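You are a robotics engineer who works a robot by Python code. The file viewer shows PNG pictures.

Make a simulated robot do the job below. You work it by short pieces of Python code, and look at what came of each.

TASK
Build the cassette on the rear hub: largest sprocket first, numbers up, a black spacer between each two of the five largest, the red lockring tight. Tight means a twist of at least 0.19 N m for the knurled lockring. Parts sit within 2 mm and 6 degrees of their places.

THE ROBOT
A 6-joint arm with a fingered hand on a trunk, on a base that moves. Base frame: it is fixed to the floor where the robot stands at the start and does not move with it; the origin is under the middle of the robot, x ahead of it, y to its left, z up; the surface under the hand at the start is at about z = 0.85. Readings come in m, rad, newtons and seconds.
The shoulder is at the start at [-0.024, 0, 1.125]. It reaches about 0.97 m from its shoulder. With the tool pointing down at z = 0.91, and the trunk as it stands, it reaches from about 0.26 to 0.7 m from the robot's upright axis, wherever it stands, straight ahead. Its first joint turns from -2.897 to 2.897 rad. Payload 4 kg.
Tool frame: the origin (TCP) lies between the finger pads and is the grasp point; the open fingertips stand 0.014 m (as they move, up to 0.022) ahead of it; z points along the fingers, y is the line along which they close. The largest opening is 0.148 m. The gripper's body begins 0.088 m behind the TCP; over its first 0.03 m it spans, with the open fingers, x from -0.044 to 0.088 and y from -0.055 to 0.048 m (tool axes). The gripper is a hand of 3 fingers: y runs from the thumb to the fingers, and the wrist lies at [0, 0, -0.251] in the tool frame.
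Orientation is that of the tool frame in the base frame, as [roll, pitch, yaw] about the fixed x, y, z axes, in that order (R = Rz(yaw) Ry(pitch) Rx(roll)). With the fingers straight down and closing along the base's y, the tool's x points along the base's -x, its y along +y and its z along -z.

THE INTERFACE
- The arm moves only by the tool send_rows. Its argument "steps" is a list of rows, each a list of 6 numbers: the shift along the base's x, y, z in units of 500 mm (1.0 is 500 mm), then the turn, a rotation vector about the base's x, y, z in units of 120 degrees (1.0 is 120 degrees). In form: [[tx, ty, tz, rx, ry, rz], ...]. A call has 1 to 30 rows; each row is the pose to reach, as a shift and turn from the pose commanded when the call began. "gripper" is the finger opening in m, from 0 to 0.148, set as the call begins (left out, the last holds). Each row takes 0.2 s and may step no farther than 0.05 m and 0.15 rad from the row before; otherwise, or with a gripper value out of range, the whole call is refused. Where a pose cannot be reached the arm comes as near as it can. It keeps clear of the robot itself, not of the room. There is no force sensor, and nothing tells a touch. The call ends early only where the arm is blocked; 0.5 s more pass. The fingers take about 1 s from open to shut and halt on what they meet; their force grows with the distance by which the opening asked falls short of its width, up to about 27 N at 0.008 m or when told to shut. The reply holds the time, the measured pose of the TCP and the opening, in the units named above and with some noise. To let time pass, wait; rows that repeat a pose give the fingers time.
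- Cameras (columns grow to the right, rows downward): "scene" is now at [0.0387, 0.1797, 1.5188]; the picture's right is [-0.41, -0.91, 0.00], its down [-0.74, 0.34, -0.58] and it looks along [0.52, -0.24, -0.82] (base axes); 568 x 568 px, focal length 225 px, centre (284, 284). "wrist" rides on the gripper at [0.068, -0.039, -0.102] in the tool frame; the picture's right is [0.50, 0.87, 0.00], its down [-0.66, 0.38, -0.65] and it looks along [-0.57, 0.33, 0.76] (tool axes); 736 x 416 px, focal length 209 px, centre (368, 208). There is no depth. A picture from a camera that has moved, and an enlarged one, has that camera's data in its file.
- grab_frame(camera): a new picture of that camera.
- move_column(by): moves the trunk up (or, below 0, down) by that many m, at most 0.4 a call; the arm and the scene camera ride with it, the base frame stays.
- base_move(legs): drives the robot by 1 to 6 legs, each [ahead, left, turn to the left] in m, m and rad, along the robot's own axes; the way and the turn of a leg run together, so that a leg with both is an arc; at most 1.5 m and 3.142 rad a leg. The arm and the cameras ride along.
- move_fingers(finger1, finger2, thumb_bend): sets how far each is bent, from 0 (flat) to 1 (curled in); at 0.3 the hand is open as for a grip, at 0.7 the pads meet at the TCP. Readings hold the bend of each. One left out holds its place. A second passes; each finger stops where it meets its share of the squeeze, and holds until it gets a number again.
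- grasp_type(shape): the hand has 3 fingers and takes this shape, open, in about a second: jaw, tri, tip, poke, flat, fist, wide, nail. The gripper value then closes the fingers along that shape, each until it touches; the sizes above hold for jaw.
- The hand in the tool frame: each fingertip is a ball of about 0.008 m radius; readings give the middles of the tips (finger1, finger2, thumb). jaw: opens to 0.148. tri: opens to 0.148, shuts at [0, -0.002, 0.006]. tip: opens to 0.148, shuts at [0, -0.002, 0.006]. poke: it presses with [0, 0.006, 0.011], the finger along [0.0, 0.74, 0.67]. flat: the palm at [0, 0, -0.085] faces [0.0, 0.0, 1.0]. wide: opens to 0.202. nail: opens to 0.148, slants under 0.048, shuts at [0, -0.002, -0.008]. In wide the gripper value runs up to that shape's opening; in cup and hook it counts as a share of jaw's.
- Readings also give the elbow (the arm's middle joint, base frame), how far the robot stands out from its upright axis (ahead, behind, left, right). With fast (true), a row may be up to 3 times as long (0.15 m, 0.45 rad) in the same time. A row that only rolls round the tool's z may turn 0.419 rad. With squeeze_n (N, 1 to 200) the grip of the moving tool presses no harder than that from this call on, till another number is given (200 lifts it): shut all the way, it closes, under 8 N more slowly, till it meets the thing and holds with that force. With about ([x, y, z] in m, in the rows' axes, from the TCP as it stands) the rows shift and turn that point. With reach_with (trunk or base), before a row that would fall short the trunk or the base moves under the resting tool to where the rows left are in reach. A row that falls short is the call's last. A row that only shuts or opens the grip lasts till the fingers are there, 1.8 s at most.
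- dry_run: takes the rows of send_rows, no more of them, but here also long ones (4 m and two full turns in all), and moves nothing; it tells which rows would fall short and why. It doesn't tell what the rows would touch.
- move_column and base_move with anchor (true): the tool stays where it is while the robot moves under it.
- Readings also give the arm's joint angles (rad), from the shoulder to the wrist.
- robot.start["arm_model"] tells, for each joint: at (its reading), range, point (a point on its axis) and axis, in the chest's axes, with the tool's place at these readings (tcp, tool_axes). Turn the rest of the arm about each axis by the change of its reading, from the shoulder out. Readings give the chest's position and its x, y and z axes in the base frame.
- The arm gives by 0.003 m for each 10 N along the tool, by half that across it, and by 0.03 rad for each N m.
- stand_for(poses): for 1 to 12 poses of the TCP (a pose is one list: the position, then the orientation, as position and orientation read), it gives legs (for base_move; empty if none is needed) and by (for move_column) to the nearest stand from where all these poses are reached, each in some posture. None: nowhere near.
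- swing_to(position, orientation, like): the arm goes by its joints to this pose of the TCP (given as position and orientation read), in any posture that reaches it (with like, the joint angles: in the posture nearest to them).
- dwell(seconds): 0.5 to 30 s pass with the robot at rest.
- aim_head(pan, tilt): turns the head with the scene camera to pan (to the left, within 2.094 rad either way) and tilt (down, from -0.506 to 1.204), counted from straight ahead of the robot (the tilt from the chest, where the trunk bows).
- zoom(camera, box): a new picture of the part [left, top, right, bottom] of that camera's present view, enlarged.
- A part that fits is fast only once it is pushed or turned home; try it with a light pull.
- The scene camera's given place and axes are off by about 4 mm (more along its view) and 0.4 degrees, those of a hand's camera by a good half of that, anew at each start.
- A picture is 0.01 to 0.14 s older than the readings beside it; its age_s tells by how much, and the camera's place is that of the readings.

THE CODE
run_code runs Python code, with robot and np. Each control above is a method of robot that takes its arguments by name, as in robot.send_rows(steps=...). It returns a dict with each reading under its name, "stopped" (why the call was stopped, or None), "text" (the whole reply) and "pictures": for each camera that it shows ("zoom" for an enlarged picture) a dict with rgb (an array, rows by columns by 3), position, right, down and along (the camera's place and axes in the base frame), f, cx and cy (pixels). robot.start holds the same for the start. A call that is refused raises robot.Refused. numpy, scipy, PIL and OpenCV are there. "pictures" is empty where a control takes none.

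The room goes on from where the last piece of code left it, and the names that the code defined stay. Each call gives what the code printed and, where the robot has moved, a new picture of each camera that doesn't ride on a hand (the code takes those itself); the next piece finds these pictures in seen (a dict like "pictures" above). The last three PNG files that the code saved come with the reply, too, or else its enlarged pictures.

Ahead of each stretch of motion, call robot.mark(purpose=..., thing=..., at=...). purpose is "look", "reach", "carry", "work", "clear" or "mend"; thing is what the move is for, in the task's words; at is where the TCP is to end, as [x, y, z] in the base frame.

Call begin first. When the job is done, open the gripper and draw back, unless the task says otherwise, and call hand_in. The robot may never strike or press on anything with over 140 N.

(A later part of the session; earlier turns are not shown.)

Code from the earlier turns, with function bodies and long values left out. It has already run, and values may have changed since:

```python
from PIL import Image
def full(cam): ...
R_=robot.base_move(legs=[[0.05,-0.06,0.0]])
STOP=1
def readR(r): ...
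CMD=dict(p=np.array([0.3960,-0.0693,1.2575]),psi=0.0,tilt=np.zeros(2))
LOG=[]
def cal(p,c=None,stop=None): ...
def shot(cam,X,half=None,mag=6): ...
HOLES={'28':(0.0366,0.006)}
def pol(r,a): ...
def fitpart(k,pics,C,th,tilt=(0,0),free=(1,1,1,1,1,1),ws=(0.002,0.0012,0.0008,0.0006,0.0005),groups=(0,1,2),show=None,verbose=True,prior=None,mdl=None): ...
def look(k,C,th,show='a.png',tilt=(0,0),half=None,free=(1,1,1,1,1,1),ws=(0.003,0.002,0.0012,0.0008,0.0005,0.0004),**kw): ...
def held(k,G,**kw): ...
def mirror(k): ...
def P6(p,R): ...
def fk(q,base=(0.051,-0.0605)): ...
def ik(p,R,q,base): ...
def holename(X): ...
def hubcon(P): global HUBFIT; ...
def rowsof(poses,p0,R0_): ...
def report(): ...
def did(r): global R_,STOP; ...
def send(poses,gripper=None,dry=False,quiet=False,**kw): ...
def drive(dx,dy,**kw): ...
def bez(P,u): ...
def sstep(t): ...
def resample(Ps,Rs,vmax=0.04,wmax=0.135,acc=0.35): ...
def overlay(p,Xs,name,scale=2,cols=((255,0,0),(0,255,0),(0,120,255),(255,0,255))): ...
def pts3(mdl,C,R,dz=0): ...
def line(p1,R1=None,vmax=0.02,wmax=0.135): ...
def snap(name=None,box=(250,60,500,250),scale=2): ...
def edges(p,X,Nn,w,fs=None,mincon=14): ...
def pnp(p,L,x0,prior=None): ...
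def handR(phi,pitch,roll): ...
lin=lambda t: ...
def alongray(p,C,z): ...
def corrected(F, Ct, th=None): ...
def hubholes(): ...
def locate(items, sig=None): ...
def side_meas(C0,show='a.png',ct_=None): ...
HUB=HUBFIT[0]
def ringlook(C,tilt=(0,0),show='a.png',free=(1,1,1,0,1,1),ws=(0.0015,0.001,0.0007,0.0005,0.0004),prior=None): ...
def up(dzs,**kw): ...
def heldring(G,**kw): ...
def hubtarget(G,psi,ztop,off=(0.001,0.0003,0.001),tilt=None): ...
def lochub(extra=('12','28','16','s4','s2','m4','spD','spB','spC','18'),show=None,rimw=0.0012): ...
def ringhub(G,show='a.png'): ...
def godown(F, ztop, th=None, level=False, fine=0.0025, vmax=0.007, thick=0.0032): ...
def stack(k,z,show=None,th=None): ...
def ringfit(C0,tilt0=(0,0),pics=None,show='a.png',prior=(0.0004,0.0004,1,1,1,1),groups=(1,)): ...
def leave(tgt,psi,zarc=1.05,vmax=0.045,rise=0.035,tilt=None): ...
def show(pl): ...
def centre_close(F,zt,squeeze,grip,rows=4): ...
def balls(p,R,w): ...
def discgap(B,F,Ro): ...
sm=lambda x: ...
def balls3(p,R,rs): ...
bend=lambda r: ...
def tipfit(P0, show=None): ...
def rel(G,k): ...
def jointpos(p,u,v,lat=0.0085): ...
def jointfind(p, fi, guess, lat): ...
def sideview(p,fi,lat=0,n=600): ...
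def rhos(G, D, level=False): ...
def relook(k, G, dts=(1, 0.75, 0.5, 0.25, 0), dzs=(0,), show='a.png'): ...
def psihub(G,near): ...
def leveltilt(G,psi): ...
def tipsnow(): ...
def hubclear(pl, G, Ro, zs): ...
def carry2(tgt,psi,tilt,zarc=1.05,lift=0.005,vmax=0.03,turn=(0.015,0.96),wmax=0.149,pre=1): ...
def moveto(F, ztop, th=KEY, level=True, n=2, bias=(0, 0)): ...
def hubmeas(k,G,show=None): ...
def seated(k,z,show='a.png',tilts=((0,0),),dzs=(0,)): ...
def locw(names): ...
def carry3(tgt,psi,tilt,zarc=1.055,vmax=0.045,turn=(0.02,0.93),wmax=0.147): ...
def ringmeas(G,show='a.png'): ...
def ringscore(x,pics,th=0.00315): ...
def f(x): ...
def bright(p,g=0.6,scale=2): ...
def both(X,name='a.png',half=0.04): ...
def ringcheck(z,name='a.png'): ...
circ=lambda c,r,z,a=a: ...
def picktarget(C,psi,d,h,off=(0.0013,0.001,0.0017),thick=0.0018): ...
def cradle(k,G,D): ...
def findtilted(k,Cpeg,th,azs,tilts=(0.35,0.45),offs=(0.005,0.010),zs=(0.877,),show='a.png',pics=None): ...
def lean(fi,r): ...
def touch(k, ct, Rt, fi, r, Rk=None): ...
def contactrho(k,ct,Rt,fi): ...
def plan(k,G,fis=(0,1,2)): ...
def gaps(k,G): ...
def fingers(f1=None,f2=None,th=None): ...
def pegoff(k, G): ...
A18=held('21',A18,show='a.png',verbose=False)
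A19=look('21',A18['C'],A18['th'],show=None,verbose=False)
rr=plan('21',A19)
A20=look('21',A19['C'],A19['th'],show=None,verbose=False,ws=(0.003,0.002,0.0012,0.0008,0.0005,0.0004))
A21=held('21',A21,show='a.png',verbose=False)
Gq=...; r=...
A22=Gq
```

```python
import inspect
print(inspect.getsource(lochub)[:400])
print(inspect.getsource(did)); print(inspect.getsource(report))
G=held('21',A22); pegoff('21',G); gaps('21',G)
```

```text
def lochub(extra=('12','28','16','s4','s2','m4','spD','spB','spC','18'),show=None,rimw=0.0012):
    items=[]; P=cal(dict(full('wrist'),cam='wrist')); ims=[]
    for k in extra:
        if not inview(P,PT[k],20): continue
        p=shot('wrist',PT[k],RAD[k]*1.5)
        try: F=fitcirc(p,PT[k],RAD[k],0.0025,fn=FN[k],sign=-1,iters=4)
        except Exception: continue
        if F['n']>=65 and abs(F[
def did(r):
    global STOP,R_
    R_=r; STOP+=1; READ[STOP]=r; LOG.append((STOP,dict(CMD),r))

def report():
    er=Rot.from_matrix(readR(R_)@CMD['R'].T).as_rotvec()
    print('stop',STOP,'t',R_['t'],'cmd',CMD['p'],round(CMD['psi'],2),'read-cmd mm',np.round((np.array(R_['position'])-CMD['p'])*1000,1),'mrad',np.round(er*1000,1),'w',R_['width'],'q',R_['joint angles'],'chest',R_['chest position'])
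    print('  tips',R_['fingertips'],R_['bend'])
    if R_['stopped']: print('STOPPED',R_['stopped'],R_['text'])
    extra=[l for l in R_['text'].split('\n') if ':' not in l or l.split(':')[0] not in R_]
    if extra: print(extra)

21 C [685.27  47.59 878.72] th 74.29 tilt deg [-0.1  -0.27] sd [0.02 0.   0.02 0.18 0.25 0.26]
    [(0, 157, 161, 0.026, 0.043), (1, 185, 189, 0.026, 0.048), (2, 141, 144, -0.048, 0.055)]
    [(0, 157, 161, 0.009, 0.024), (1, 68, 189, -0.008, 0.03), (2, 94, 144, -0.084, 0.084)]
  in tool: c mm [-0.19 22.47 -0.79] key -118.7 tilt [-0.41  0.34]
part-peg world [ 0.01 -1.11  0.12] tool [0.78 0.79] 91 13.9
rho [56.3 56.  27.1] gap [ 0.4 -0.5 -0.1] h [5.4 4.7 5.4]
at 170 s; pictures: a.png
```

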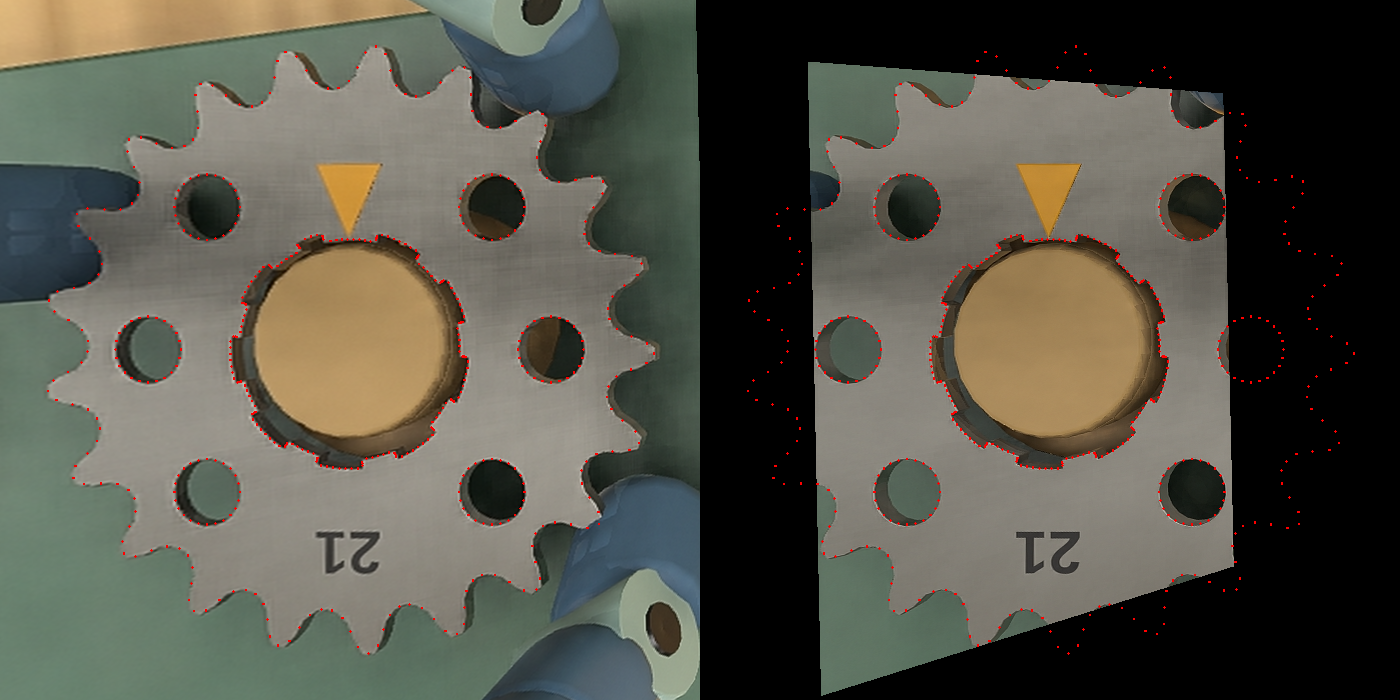

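```python
G21=G
ph=psihub(G21,-125); tl=leveltilt(G21,ph); tgt=hubtarget(G21,ph,1.000,off=(0.001,0.0003,0.0012),tilt=tl)
print(ph,np.degrees(tl),tgt)
sv=dict(CMD); p0=CMD['p'].copy()
pre=[(p0+[0.0003,0.0008,0.002],CMD['psi'],CMD['tilt'])]
CMD['p']=pre[-1][0]
pl=pre+carry2(tgt,ph,tl,lift=0.006,pre=1,vmax=0.03,turn=(0.04,0.9)); CMD.update(sv)
show(pl); print(hubclear(pl,G21,0.0445,None))
send(pl,dry=True)
```

```text
-126.40174818843441 [-0.535  -0.0333] [ 0.3205 -0.2075  0.9979]
23 0.698 0.064 0.878 -224 r0.458 | 0.698 0.064 0.884 -224 r0.458 | 0.697 0.063 0.896 -224 r0.457 | 0.691 0.059 0.917 -223 r0.449 | 0.678 0.049 0.941 -219 r0.433 | 0.661 0.037 0.961 -214 r0.412 | 0.642 0.024 0.979 -208 r0.389 | 0.621 0.009 0.994 -202 r0.364 | 0.600 -0.006 1.008 -195 r0.338 | 0.578 -0.022 1.019 -188 r0.311 | 0.556 -0.038 1.028 -181 r0.283 | 0.533 -0.055 1.036 -174 r0.255 | 0.510 -0.071 1.041 -166 r0.226 | 0.486 -0.088 1.046 -159 r0.197 | 0.462 -0.105 1.048 -152 r0.168 | 0.439 -0.123 1.050 -145 r0.140 | 0.415 -0.140 1.050 -139 r0.111 | 0.391 -0.157 1.049 -134 r0.082 | 0.367 -0.174 1.046 -130 r0.055 | 0.344 -0.190 1.040 -126 r0.031 | 0.324 -0.205 1.025 -126 r0.022 | 0.321 -0.207 1.007 -126 r0.023 | 0.320 -0.207 0.998 -126 r0.023
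(array([399., 399., 398., 390., 370., 346., 319., 291., 261., 232., 203., 175., 148., 122.,  98.,  75.,  54.,  38.,  30.,  25.,  24.,  22.,  22.]), array([ 374.,  374.,  373.,  365.,  349.,  329.,  306.,  283.,  258.,  233.,  208.,  184.,  159.,  135.,  111.,   87.,   65.,   48.,   40.,   34., 1000.,
       1000., 1000.]))
every row is in reach
fingertips at the last pose, as now bent (base frame): [[0.374, -0.185, 0.994], [0.316, -0.263, 0.994], [0.3, -0.191, 0.993]]
at 170 s; pictures: scene
```

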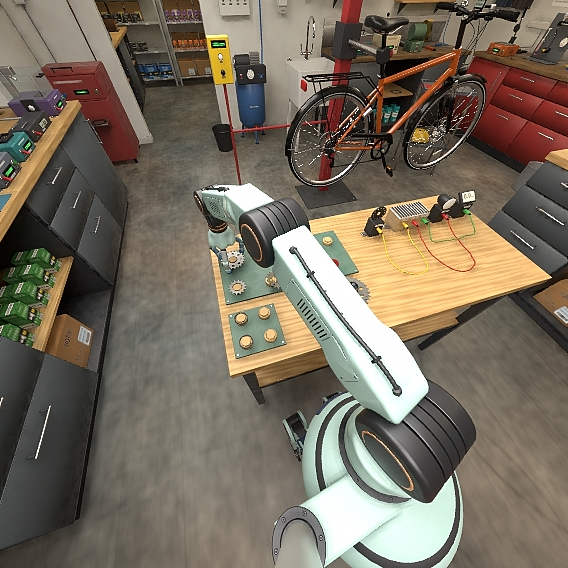

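```python
robot.mark(purpose='carry',thing='21-tooth sprocket',at=[float(x) for x in tgt])
send(pl[:2])
G=held('21',G21); gaps('21',G)
```

```text
stop 111 t 170.9 cmd [0.698  0.0641 0.8844] -224.32 read-cmd mm [1.8 0.6 1.5] mrad [-1.2  3.9 -3.5] w 0.0599 q [-0.195, 1.016, 0.0, 0.852, -0.028, 1.148, 2.546] chest [-0.0038, -0.0622, 1.1294]
  tips [[0.0483, 0.029, 0.0063], [-0.0479, 0.029, 0.0058], [-0.0001, -0.0271, 0.0056]] [0.44, 0.44, 0.6]
21 C [683.89  48.8  885.92] th 74.24 tilt deg [-0.08 -0.36] sd [0.02 0.   0.02 0.18 0.25 0.26]
    [(0, 158, 161, 0.019, 0.051), (1, 185, 189, 0.014, 0.051), (2, 140, 144, -0.062, 0.068)]
    [(0, 156, 161, 0.003, 0.026), (1, 68, 189, -0.01, 0.028), (2, 88, 144, -0.088, 0.088)]
  in tool: c mm [-0.19 22.48 -0.79] key -118.7 tilt [-0.39  0.33]
rho [56.3 56.  27.1] gap [ 0.4 -0.4 -0.1] h [5.4 4.7 5.4]
at 171 s; pictures: scene, a.png
```

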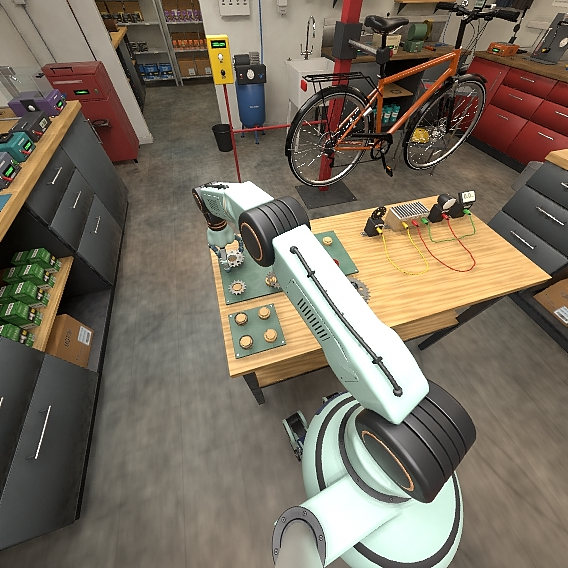

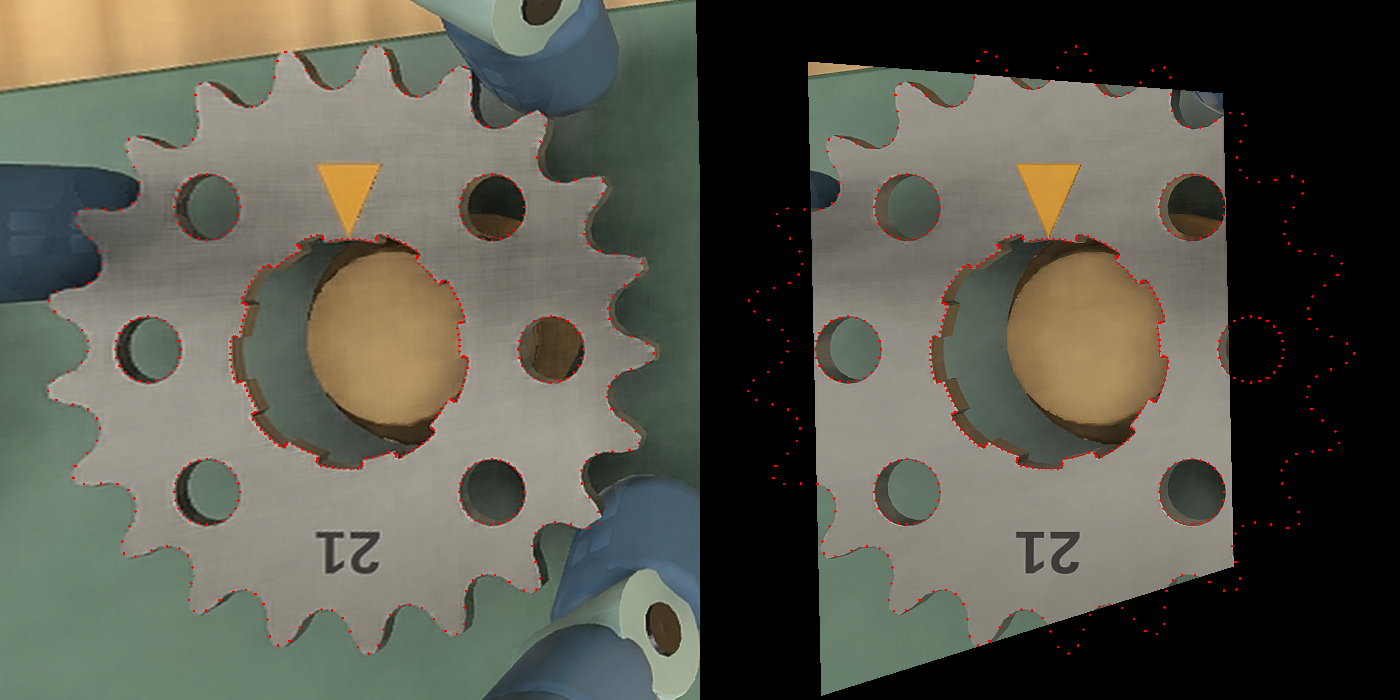

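```python
G21=G
send(pl[2:])
F=held('21',G21); gaps('21',F)
Image.fromarray(full('wrist')['rgb']).resize((1472,832),Image.LANCZOS).save('b.png')
```

```text
stop 112 t 175.5 cmd [ 0.3205 -0.2075  0.9979] -126.4 read-cmd mm [ 1.3 -2.1  1.6] mrad [-3.  -1.  -4.4] w 0.0599 q [0.469, -0.005, 0.0, 2.34, 0.08, 0.684, 0.105] chest [-0.0039, -0.0621, 1.1294]
  tips [[0.0483, 0.0279, 0.0061], [-0.0478, 0.0289, 0.0059], [0.0003, -0.0282, 0.0052]] [0.44, 0.44, 0.59]
21 C [ 340.3  -215.87 1005.23] th 171.09 tilt deg [-1.85  0.96] sd [0.02 0.06 0.07 1.05 1.52 1.8 ]
    [(0, 19, 161, -0.021, 0.235), (1, 9, 189, 0.023, 0.238), (2, 10, 144, 0.085, 0.253)]
    [(0, 22, 161, 0.025, 0.116), (2, 8, 144, -0.008, 0.12)]
  in tool: c mm [ 3.75 18.33 -5.79] key -117.65 tilt [1.64 0.14]
rho [55.8 55.9 28.2] gap [-1.3  6.3 -0.6] h [ 8.8 11.6 10.3]
at 175 s; pictures: scene, a.png, b.png
```

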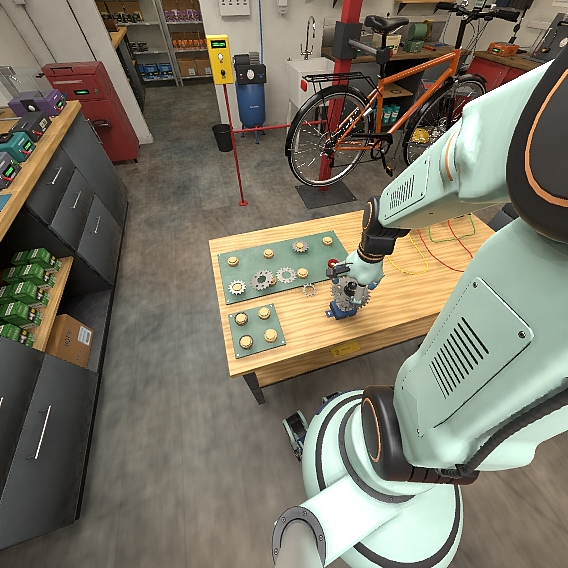

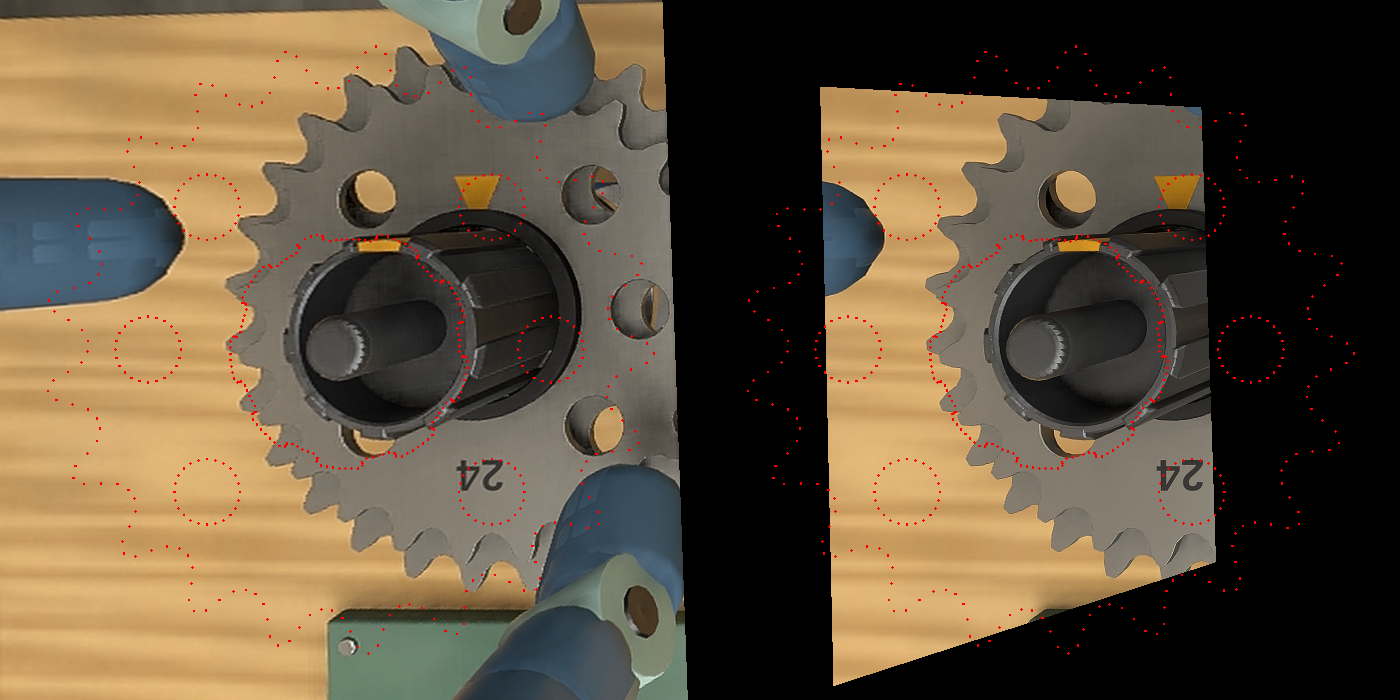

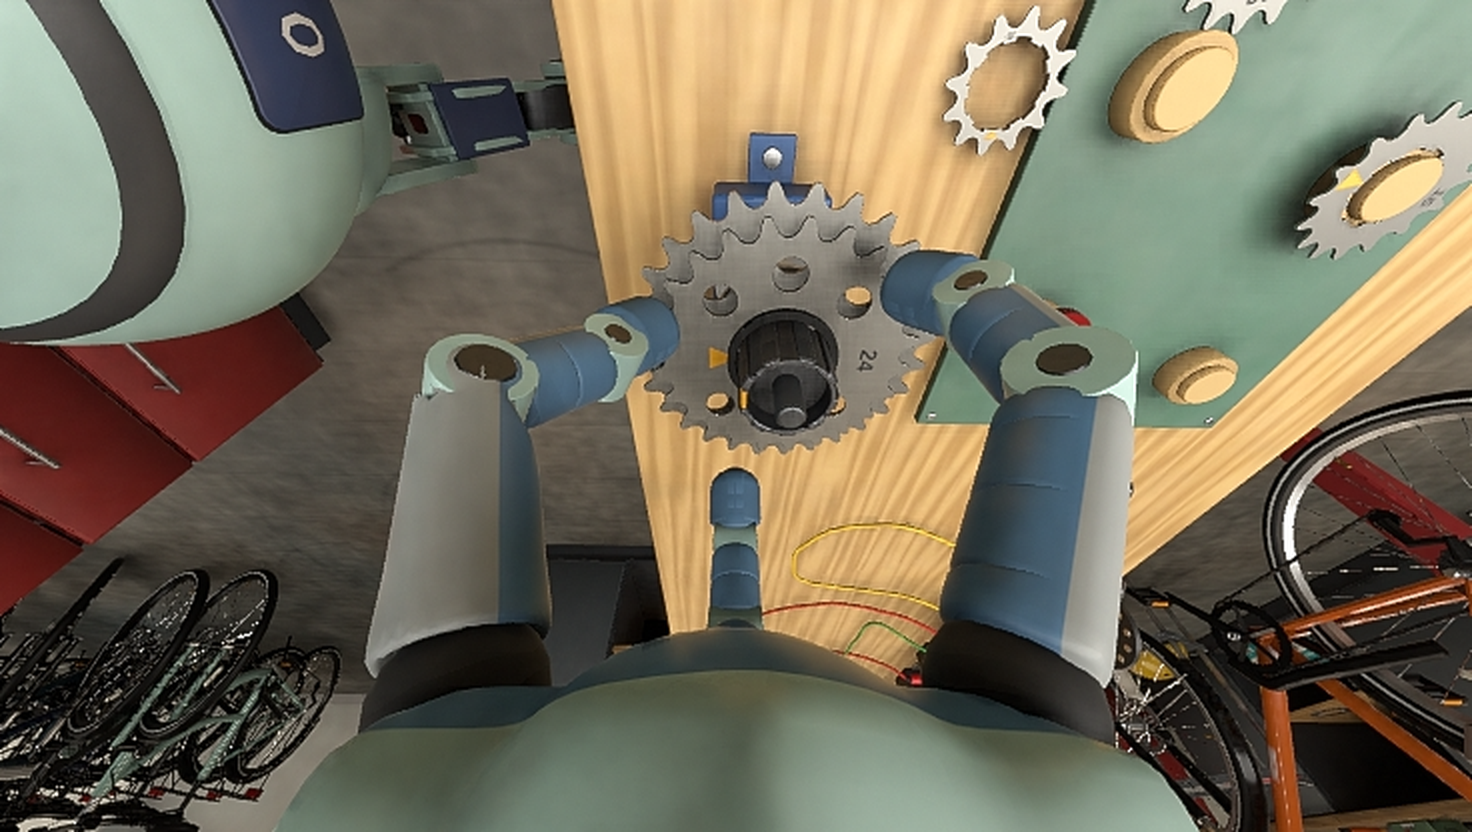

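```python
z=robot.zoom(camera='scene',box=[215,225,345,355])['pictures']['zoom']
Image.fromarray(z['rgb']).save('a.png')
z=robot.zoom(camera='scene',box=[220,245,310,310])['pictures']['zoom']
Image.fromarray(z['rgb']).resize((1400,int(1400*z['rgb'].shape[0]/z['rgb'].shape[1])),Image.LANCZOS).save('b.png')
```

```text
at 175 s; pictures: a.png, b.png
```

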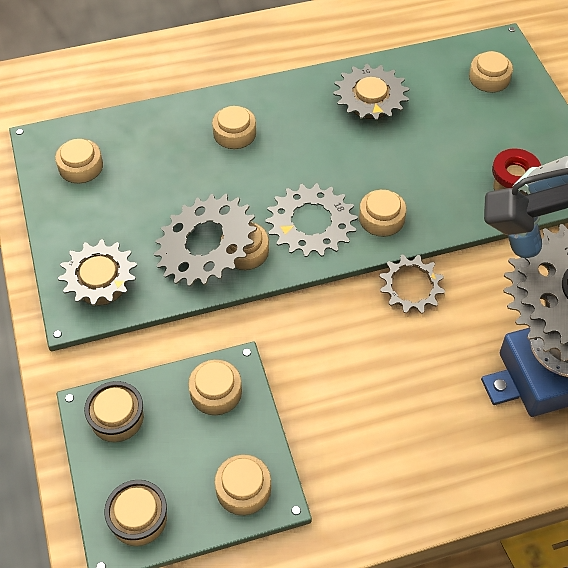

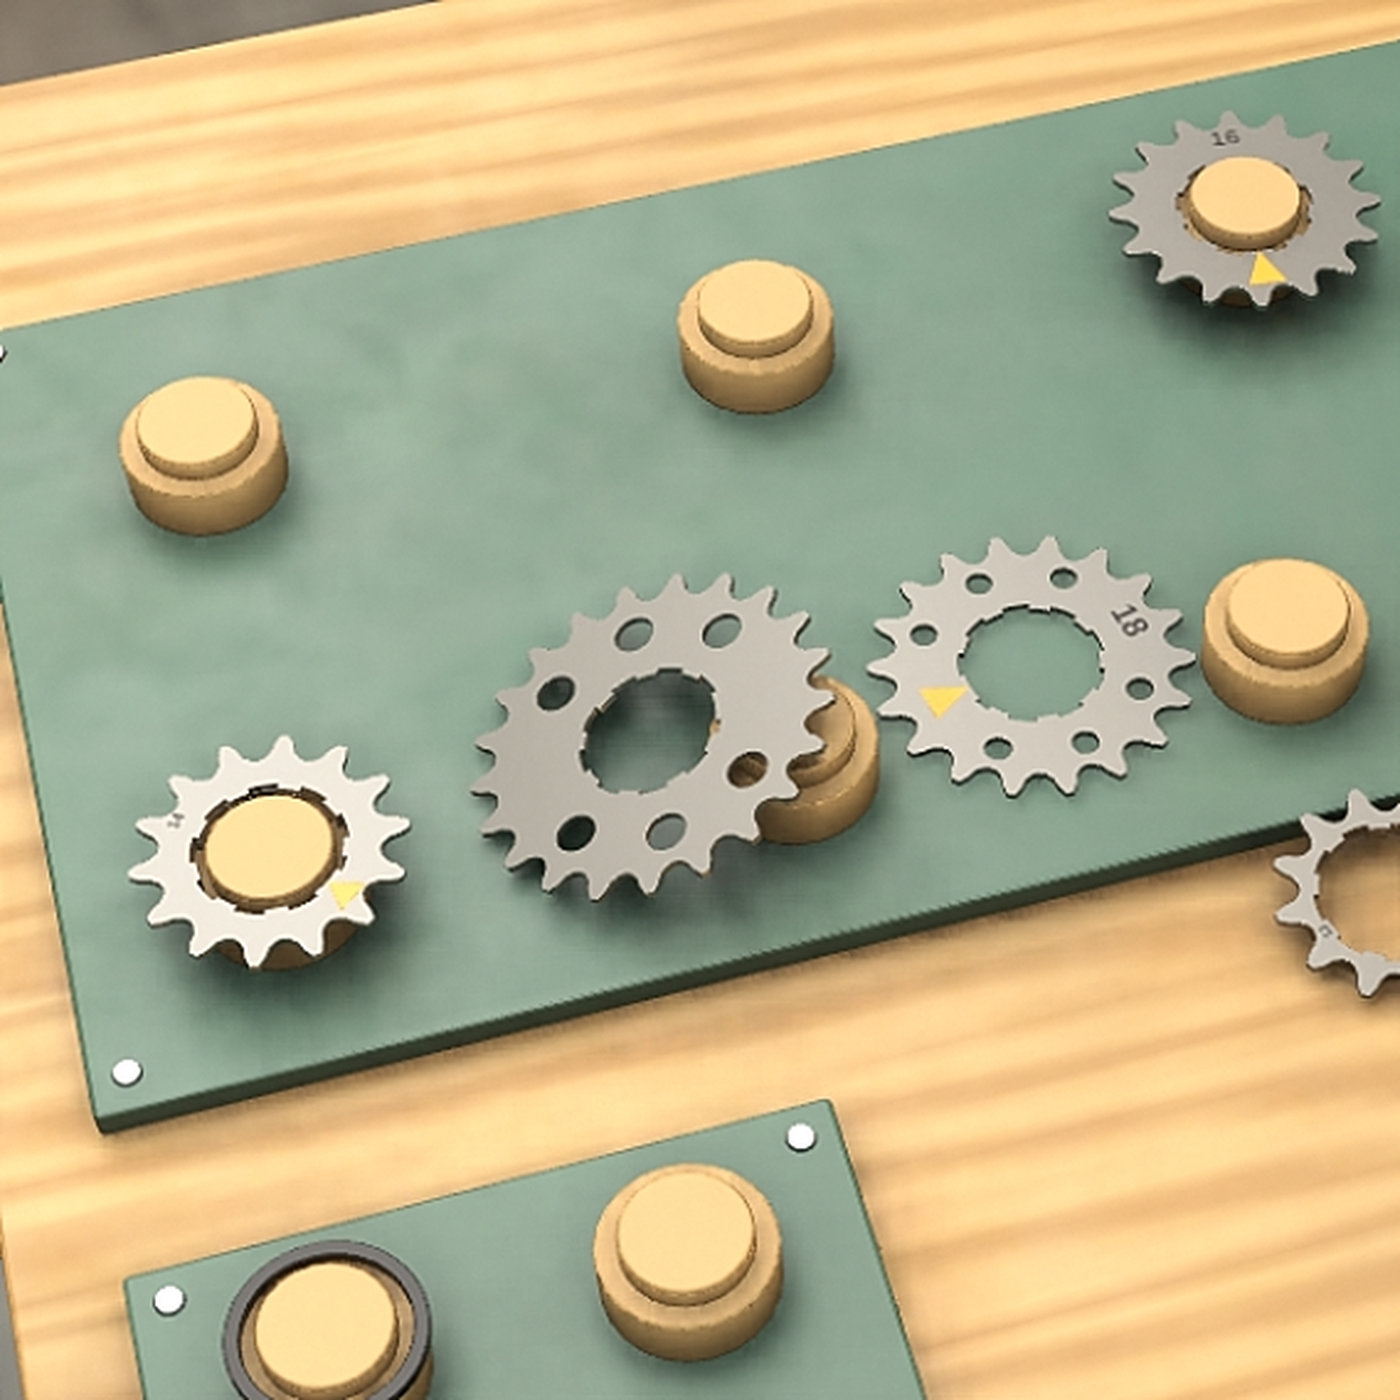

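```python
for s,c,r in LOG[:62]:
    R=c['R']; tp=np.array(r['fingertips'])
    print(s,r['t'],np.round(c['p'],4),'z',np.round(R[:,2],2),'y',np.round(R[:,1],2),'w',r['width'],'rho',np.round(np.hypot(tp[:,0],tp[:,1])*1000,1),'ch',np.round(r['chest position'],2),r['stopped'] or '')
```

```text
Traceback (most recent call last):
  File "code174", line 3, in <module>
    R=c['R']; tp=np.array(r['fingertips'])
      ~^^^^^
KeyError: 'R'
at 175 s; pictures: none, as the robot has not moved
```

```python
for s,c,r in LOG[:62]:
    R=readR(r); tp=np.array(r['fingertips'])
    print(s,r['t'],np.round(r['position'],4),'z',np.round(R[:,2],2),'y',np.round(R[:,1],2),'w',r['width'],np.round(np.hypot(tp[:,0],tp[:,1])*1000,1),np.round(r['chest position'],2),(r['stopped'] or '')[:20])
```

```text
2 4.4 [ 0.6643 -0.0874  0.9441] z [-0. -0. -1.] y [ 0.45  0.89 -0.  ] w 0.1295 [74.  74.1 74.4] [-0.   -0.06  1.13] 
3 5.6 [ 0.6676 -0.091   0.8777] z [-0. -0. -1.] y [ 0.5   0.87 -0.  ] w 0.1295 [74.  74.1 74.4] [-0.   -0.06  1.13] 
4 6.7 [ 0.6667 -0.0887  0.8782] z [-0. -0. -1.] y [ 0.5   0.87 -0.  ] w 0.1134 [64.7 64.7 65.7] [-0.   -0.06  1.13] 
5 12.4 [ 0.3394 -0.2202  1.015 ] z [ 0.   -0.01 -1.  ] y [-0.33 -0.94  0.01] w 0.0 [8.1 4.1 8.4] [-0.   -0.06  1.13] 
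6 13.9 [ 0.3165 -0.2139  1.0703] z [-0. -0. -1.] y [-0.33 -0.95  0.  ] w 0.0 [6.3 4.9 8.4] [-0.   -0.06  1.13] 
7 16.2 [ 0.0431 -0.324   1.0711] z [-0. -0. -1.] y [-0.33 -0.94  0.  ] w 0.0 [6.3 4.9 8.4] [-0.27 -0.17  1.13] 
8 20.2 [ 0.434  -0.0569  0.8846] z [-0. -0. -1.] y [ 1. -0. -0.] w 0.0 [6.3 4.9 8.4] [-0.27 -0.17  1.13] 
9 22.8 [ 0.3751 -0.0867  0.8663] z [ 0.01  0.   -1.  ] y [1.   0.   0.01] w 0.0 [6.2 5.9 6.7] [-0.27 -0.17  1.13] 
10 25.0 [ 0.2696 -0.0861  0.8668] z [ 0. -0. -1.] y [1. 0. 0.] w 0.0 [6.2 5.9 6.7] [-0.27 -0.17  1.13] 
11 26.4 [ 0.2693 -0.0852  0.971 ] z [-0. -0. -1.] y [ 1.  0. -0.] w 0.0 [6.3 5.9 6.7] [-0.27 -0.17  1.13] 
12 30.2 [ 0.1947 -0.0747  0.8531] z [ 0.98 -0.14 -0.14] y [ 0.14 -0.02  0.99] w 0.0405 [28.2 27.8 27.4] [-0.27 -0.17  1.13] 
13 31.5 [ 0.2366 -0.0808  0.8557] z [ 0.98 -0.14 -0.14] y [ 0.14 -0.02  0.99] w 0.0405 [28.2 27.8 27.4] [-0.27 -0.17  1.13] 
14 33.8 [ 0.2363 -0.0806  0.8556] z [ 0.98 -0.14 -0.13] y [ 0.13 -0.02  0.99] w 0.0024 [6.  6.2 8.7] [-0.27 -0.17  1.13] 
15 35.1 [ 0.2349 -0.0795  0.8659] z [ 0.98 -0.14 -0.14] y [ 0.13 -0.02  0.99] w 0.0026 [6.  5.5 8.7] [-0.27 -0.17  1.13] 
16 36.4 [ 0.2385 -0.0809  0.8942] z [ 0.98 -0.14 -0.14] y [ 0.14 -0.02  0.99] w 0.0027 [6.  5.5 8.7] [-0.27 -0.17  1.13] 
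17 37.9 [ 0.2386 -0.0809  0.8941] z [ 0.98 -0.14 -0.14] y [ 0.14 -0.02  0.99] w 0.0027 [6.  5.5 8.7] [-0.27 -0.17  1.13] 
18 44.1 [ 0.3063 -0.2448  1.0154] z [0.81 0.58 0.09] y [ 0.07  0.05 -1.  ] w 0.0029 [6.  5.5 8.2] [-0.27 -0.17  1.13] 
19 45.4 [ 0.3057 -0.246   0.9969] z [0.79 0.61 0.01] y [ 0.01  0.01 -1.  ] w 0.0029 [6.  5.5 8.2] [-0.27 -0.17  1.13] 
20 47.3 [ 0.3054 -0.2465  0.9863] z [0.79 0.61 0.01] y [ 0.01  0.01 -1.  ] w 0.0029 [6.  5.5 8.2] [-0.27 -0.17  1.13] 
21 48.5 [ 0.3061 -0.245   0.9696] z [0.8  0.61 0.01] y [-0.    0.01 -1.  ] w 0.0029 [6.  5.5 8.2] [-0.27 -0.17  1.13] 
22 50.4 [ 0.2552 -0.2858  0.9682] z [0.8  0.61 0.01] y [-0.    0.01 -1.  ] w 0.0607 [38.5 37.4 38.2] [-0.27 -0.17  1.13] 
23 55.1 [ 0.1759 -0.0846  1.062 ] z [ 0.  0. -1.] y [-0.42  0.91  0.  ] w 0.0607 [38.5 37.4 38.2] [-0.27 -0.17  1.13] 
24 57.6 [0.4448 0.0187 1.0617] z [ 0.  0. -1.] y [-0.42  0.91  0.  ] w 0.0607 [38.5 37.4 38.2] [-0.   -0.06  1.13] 
25 59.3 [0.4299 0.0255 0.8818] z [ 0.  0. -1.] y [-0.42  0.91  0.  ] w 0.053 [34.4 34.4 35.6] [-0.   -0.06  1.13] 
26 60.2 [0.4279 0.0239 0.8802] z [ 0.  0. -1.] y [-0.42  0.91  0.  ] w 0.0323 [27.1 27.3 25.8] [-0.   -0.06  1.13] 
27 61.0 [0.4294 0.0236 0.8857] z [ 0.  0. -1.] y [-0.42  0.91  0.  ] w 0.0367 [26.4 26.6 25. ] [-0.   -0.06  1.13] 
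28 62.1 [0.4292 0.0239 0.9005] z [ 0.  0. -1.] y [-0.42  0.91  0.  ] w 0.0367 [26.4 26.6 25. ] [-0.   -0.06  1.13] 
29 64.9 [ 0.3398 -0.2225  1.0221] z [-0.    0.01 -1.  ] y [-0.42  0.91  0.01] w 0.0371 [26.5 27.  25.1] [-0.   -0.06  1.13] 
30 67.7 [ 0.3404 -0.2213  0.9781] z [-0.  0. -1.] y [-0.42  0.91  0.  ] w 0.0366 [23.1 23.2 21.9] [-0.   -0.06  1.13] 
31 69.5 [ 0.3398 -0.2219  1.0316] z [ 0.  0. -1.] y [-0.42  0.91  0.  ] w 0.0659 [40.4 40.3 40.9] [-0.   -0.06  1.13] 
32 71.8 [ 0.3408 -0.2197  0.9794] z [-0.    0.01 -1.  ] y [-0.42  0.91  0.  ] w 0.0349 [24.1 23.2 25.4] [-0.   -0.06  1.13] 
33 76.7 [ 0.6319 -0.3357  0.877 ] z [-0.   -0.01 -1.  ] y [ 0.83 -0.55  0.  ] w 0.1102 [64.2 64.6 65. ] [-0.   -0.06  1.13] 
34 78.1 [ 0.6306 -0.3378  0.8763] z [-0.   -0.01 -1.  ] y [ 0.83 -0.55  0.  ] w 0.0944 [55.1 55.  53.9] [-0.   -0.06  1.13] 
35 79.1 [ 0.6307 -0.337   0.8806] z [-0.   -0.01 -1.  ] y [ 0.83 -0.55  0.  ] w 0.0844 [50.8 49.9 50. ] [-0.   -0.06  1.13] 
36 80.2 [ 0.6308 -0.3371  0.8807] z [-0.   -0.01 -1.  ] y [ 0.83 -0.55  0.  ] w 0.1166 [65.9 67.5 67.4] [-0.   -0.06  1.13] 
37 83.0 [ 0.6247 -0.3302  0.8866] z [ 0.23 -0.25 -0.94] y [-0.32 -0.93  0.17] w 0.1062 [62.4 62.8 63.2] [-0.   -0.06  1.13] 
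38 83.7 [ 0.6244 -0.3308  0.8856] z [ 0.22 -0.25 -0.94] y [-0.32 -0.93  0.17] w 0.106 [62.4 62.5 63.2] [-0.   -0.06  1.13] 
39 84.6 [ 0.6248 -0.3317  0.8826] z [ 0.23 -0.25 -0.94] y [-0.32 -0.93  0.17] w 0.0967 [56.  55.7 58.2] [-0.   -0.06  1.13] 
40 86.4 [ 0.6304 -0.3377  0.8878] z [ 0. -0. -1.] y [-0.3  -0.95  0.  ] w 0.0879 [51.6 50.8 52. ] [-0.   -0.06  1.13] 
41 88.9 [ 0.6289 -0.3456  0.8758] z [ 0. -0. -1.] y [ 0.72 -0.7   0.  ] w 0.1226 [69.8 69.3 69.9] [-0.   -0.06  1.13] 
42 89.4 [ 0.6288 -0.3473  0.8733] z [ 0.  0. -1.] y [ 0.72 -0.7   0.  ] w 0.1226 [69.8 69.3 69.9] [-0.   -0.06  1.13] 
43 90.7 [ 0.6289 -0.347   0.8735] z [ 0.  0. -1.] y [ 0.72 -0.7   0.  ] w 0.1 [63.8 63.8 67.5] [-0.   -0.06  1.13] 
44 91.4 [ 0.6285 -0.3479  0.8736] z [ 0.  0. -1.] y [ 0.72 -0.7   0.  ] w 0.0968 [63.1 54.8 64.7] [-0.   -0.06  1.13] 
45 92.3 [ 0.6284 -0.3479  0.8739] z [ 0.  0. -1.] y [ 0.72 -0.7   0.  ] w 0.0959 [64.9 45.5 64.1] [-0.   -0.06  1.13] 
46 92.8 [ 0.6284 -0.3479  0.8739] z [ 0.  0. -1.] y [ 0.72 -0.7   0.  ] w 0.096 [64.9 45.5 64.1] [-0.   -0.06  1.13] 
47 93.3 [ 0.6284 -0.3479  0.8739] z [ 0.  0. -1.] y [ 0.72 -0.7   0.  ] w 0.096 [64.9 45.5 64.1] [-0.   -0.06  1.13] 
48 93.9 [ 0.6284 -0.3479  0.8739] z [ 0.  0. -1.] y [ 0.72 -0.7   0.  ] w 0.096 [64.9 45.5 64.1] [-0.   -0.06  1.13] 
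49 94.7 [ 0.6271 -0.35    0.8769] z [ 0. -0. -1.] y [ 0.72 -0.7   0.  ] w 0.0959 [64.9 45.5 64.2] [-0.   -0.06  1.13] 
50 96.0 [ 0.6272 -0.3498  0.8769] z [ 0.  0. -1.] y [ 0.72 -0.7   0.  ] w 0.0978 [64.2 33.8 65.7] [-0.   -0.06  1.13] 
51 96.9 [ 0.6294 -0.3489  0.8738] z [ 0. -0. -1.] y [ 0.78 -0.63  0.  ] w 0.0979 [64.2 33.8 67. ] [-0.   -0.06  1.13] 
52 97.5 [ 0.6296 -0.349   0.8739] z [ 0. -0. -1.] y [ 0.77 -0.63  0.  ] w 0.0984 [64.2 33.8 67.5] [-0.   -0.06  1.13] 
53 98.1 [ 0.6294 -0.349   0.8739] z [ 0. -0. -1.] y [ 0.77 -0.63  0.  ] w 0.0975 [64.2 33.8 66.6] [-0.   -0.06  1.13] 
54 102.3 [ 0.6309 -0.3494  0.8788] z [ 0.  0. -1.] y [0.14 0.99 0.  ] w 0.1256 [71.2 69.7 70.6] [-0.   -0.06  1.13] 
55 103.1 [ 0.6274 -0.3491  0.8748] z [ 0.    0.01 -1.  ] y [0.21 0.98 0.01] w 0.1256 [71.2 69.7 70.6] [-0.   -0.06  1.13] 
56 104.4 [ 0.6249 -0.3555  0.873 ] z [ 0. -0. -1.] y [ 0.2   0.98 -0.  ] w 0.0794 [71.2 69.7 36.7] [-0.   -0.06  1.13] 
57 105.5 [ 0.6249 -0.357   0.873 ] z [-0.  0. -1.] y [0.2  0.98 0.  ] w 0.0675 [59.7 66.1 34.4] [-0.   -0.06  1.13] 
58 106.5 [ 0.6239 -0.3575  0.876 ] z [ 0.01  0.   -1.  ] y [0.2  0.98 0.  ] w 0.0712 [64.3 63.  34.4] [-0.   -0.06  1.13] 
59 107.4 [ 0.6238 -0.358   0.8759] z [ 0.01  0.   -1.  ] y [0.21 0.98 0.  ] w 0.0758 [69.1 69.7 34.4] [-0.   -0.06  1.13] 
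60 108.2 [ 0.631  -0.3567  0.8768] z [ 0.  0. -1.] y [0.08 1.   0.  ] w 0.0758 [69.1 69.7 34.4] [-0.   -0.06  1.13] 
61 109.4 [ 0.6305 -0.3563  0.8766] z [ 0.  0. -1.] y [0.08 1.   0.  ] w 0.0707 [63.7 65.1 34.4] [-0.   -0.06  1.13] 
62 110.3 [ 0.63   -0.3568  0.8793] z [ 0.  0. -1.] y [0.08 1.   0.  ] w 0.0713 [63.7 63.7 34.4] [-0.   -0.06  1.13] 
63 111.6 [ 0.629  -0.3637  0.8729] z [ 0.  0. -1.] y [0.08 1.   0.  ] w 0.0709 [63.7 63.7 34.4] [-0.   -0.06  1.13]
at 175 s; pictures: none, as the robot has not moved
```

```python
for s,c,r in LOG[62:]:
    R=readR(r); tp=np.array(r['fingertips'])
    print(s,r['t'],np.round(r['position'],4),'w',r['width'],np.round(np.hypot(tp[:,0],tp[:,1])*1000,1),np.round(tp[:,2]*1000,1),(r['stopped'] or '')[:20])
import types
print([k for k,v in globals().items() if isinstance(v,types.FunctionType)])
print(R_['text'])
```

```text
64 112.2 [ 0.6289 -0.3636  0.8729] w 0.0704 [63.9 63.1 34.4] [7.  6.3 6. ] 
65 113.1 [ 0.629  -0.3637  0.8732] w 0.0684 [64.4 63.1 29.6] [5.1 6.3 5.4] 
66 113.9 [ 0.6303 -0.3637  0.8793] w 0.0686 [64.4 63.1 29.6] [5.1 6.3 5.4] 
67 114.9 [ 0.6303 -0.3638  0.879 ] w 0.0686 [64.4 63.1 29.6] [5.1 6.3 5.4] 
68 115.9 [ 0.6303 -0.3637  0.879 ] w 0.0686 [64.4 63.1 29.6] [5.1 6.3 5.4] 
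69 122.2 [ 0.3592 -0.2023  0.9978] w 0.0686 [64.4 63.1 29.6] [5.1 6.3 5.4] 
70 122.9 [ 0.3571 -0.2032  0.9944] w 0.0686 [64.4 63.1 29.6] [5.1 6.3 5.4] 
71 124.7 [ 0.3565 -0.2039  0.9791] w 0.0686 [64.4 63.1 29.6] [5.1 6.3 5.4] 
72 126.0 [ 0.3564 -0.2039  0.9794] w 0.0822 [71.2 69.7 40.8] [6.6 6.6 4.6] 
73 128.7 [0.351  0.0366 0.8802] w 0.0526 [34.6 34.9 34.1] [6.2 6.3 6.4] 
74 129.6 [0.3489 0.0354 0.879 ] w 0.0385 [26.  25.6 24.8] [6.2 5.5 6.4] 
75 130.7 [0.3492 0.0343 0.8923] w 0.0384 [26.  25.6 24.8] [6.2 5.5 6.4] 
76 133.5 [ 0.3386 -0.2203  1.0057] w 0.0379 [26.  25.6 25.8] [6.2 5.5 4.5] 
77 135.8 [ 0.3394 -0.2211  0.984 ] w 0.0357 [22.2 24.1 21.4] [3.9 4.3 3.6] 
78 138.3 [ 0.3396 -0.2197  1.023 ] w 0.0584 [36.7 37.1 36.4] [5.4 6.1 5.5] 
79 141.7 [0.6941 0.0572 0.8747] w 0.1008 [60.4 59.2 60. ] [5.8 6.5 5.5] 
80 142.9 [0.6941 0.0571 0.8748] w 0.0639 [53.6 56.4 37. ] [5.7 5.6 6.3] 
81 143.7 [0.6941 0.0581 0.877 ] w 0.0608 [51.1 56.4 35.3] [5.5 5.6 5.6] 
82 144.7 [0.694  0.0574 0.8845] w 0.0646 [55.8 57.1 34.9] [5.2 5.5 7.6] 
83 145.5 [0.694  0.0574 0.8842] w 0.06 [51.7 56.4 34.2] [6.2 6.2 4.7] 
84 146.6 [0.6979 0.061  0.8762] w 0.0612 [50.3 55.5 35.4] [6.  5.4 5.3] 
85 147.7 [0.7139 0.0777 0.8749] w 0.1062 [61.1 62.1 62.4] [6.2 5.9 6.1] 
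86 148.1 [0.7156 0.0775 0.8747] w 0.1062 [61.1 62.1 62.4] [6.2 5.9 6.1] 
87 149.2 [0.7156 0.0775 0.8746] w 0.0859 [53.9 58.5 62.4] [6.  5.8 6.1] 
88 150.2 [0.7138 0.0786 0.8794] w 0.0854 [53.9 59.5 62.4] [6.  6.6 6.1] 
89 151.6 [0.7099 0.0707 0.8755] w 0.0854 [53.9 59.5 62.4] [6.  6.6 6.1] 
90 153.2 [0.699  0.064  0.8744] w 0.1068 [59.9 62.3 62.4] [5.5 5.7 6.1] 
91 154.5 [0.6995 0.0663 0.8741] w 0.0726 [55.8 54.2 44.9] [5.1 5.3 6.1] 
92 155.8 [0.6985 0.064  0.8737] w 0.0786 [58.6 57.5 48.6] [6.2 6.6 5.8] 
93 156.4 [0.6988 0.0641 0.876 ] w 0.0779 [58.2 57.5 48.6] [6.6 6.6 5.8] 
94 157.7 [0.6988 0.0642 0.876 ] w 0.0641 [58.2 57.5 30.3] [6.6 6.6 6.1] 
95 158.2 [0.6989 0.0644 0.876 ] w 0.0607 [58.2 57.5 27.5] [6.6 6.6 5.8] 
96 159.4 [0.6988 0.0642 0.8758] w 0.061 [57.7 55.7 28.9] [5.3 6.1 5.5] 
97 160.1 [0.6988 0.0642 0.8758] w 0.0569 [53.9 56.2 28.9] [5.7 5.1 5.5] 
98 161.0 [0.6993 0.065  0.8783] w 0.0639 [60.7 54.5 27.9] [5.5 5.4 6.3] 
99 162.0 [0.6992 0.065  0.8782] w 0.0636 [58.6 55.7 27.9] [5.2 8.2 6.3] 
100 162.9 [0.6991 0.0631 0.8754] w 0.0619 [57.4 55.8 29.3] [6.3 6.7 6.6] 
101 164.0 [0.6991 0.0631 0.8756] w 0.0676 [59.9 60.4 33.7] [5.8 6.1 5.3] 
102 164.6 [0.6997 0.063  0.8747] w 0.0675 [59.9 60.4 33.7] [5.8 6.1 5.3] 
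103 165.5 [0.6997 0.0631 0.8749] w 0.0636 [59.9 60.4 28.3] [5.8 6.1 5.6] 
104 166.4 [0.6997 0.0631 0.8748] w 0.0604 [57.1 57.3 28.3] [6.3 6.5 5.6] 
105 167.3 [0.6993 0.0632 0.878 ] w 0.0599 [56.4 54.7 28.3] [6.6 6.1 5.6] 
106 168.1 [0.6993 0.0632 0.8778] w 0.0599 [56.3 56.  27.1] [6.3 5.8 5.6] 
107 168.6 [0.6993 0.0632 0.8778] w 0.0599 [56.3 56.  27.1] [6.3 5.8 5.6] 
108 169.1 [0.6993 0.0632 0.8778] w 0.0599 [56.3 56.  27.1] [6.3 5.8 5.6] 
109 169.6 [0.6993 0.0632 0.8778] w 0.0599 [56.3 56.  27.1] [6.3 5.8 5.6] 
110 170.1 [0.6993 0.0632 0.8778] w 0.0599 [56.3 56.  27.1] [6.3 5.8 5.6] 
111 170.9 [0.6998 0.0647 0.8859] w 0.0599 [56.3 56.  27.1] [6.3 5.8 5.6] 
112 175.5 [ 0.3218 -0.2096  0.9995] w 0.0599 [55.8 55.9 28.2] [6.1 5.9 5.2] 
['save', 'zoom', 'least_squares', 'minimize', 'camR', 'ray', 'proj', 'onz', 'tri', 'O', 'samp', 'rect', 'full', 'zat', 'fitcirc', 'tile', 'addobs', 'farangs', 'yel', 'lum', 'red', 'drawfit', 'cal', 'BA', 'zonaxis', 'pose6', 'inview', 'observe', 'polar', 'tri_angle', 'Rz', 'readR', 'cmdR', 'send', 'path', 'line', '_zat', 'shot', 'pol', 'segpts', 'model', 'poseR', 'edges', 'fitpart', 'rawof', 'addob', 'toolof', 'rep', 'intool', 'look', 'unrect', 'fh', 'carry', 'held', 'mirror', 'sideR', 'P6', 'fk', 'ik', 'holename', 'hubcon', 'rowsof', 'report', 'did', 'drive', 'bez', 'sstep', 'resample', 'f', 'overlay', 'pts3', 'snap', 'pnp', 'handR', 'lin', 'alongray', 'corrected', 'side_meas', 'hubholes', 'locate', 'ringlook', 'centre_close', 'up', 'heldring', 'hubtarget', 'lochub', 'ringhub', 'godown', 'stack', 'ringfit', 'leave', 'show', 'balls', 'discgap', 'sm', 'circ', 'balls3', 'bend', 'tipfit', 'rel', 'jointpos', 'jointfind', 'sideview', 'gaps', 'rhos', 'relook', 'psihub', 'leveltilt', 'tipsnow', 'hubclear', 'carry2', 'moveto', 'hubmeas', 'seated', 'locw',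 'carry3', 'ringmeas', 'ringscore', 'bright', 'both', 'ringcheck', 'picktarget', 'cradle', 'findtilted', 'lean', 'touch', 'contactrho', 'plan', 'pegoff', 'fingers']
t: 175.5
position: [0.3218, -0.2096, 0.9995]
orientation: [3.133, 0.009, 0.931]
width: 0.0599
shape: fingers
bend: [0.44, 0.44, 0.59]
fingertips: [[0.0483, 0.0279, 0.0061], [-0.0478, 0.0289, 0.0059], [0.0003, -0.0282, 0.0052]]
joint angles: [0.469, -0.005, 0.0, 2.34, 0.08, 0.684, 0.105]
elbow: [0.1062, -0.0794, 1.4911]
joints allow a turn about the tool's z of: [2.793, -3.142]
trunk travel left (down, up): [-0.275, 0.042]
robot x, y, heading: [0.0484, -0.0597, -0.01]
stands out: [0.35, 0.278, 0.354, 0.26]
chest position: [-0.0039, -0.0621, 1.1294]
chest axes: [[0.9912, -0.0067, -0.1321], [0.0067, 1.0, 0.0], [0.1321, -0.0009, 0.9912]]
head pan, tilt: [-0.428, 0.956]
at 175 s; pictures: none, as the robot has not moved
```

```python
z=robot.zoom(camera='scene',box=[220,245,310,310])['pictures']['zoom']; z['cam']='scene'; z['stop']=STOP; z=cal(z)
s=z['rgb'].shape[1]/1400; print(z['rgb'].shape)
uv=np.array([(555,693),(635,632),(722,630),(747,770),(665,831),(575,832)])*s
r_=HOLES['21'][0]
ps=shot('scene',np.array([0.555,-0.015,0.87]),0.06)
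FITS=[]
for angs in ((135,90,45,315,270,225),(315,270,225,135,90,45)):
    x=pnp(z,[(pol(r_,a),u) for a,u in zip(angs,uv)],np.array([0.555,-0.015,0.87,np.radians(-90 if angs[0]==135 else 90),-0.3,0]))
    F=fitpart('21',[ps],x[:3],np.degrees(x[3]),x[4:],mdl=mirror('21'),ws=(0.0012,0.001,0.0008),show=None); FITS.append(F)
ims=[overlay(ps,[pts3(mirror('21'),F['C'],F['R'])],None,scale=1.5) for F in FITS]
Image.fromarray(np.concatenate(ims,1)).save('a.png')
```

```text
(568, 568, 3)
pnp [ 0.5534 -0.017   0.8767] [-104.1137  -17.5381    7.6371] [ 0.3 -0.5 -0.3  0.4  0.1 -0.1 -0.  -0.2  0.1  0.1 -0.1  0.2]
21 C [554.99 -17.56 874.04] th -103.8 tilt deg [-17.6    7.64] sd [0.27 0.08 0.37 0.53 0.87 0.88]
    [(0, 158, 161, 0.083, 0.107), (1, 189, 189, 0.044, 0.094), (2, 144, 144, -0.022, 0.081)]
pnp [ 0.5534 -0.017   0.8767] [ 75.8863 -17.5381   7.6371] [ 0.3 -0.5 -0.3  0.4  0.1 -0.1 -0.  -0.2  0.1  0.1 -0.1  0.2]
21 C [555.06 -17.58 873.95] th 76.16 tilt deg [-17.54   7.63] sd [0.53 0.15 0.74 0.87 1.59 1.63]
    [(0, 13, 161, 0.688, 1.091), (1, 13, 189, 0.585, 0.932), (2, 144, 144, -0.017, 0.087)]
at 175 s; pictures: a.png
```

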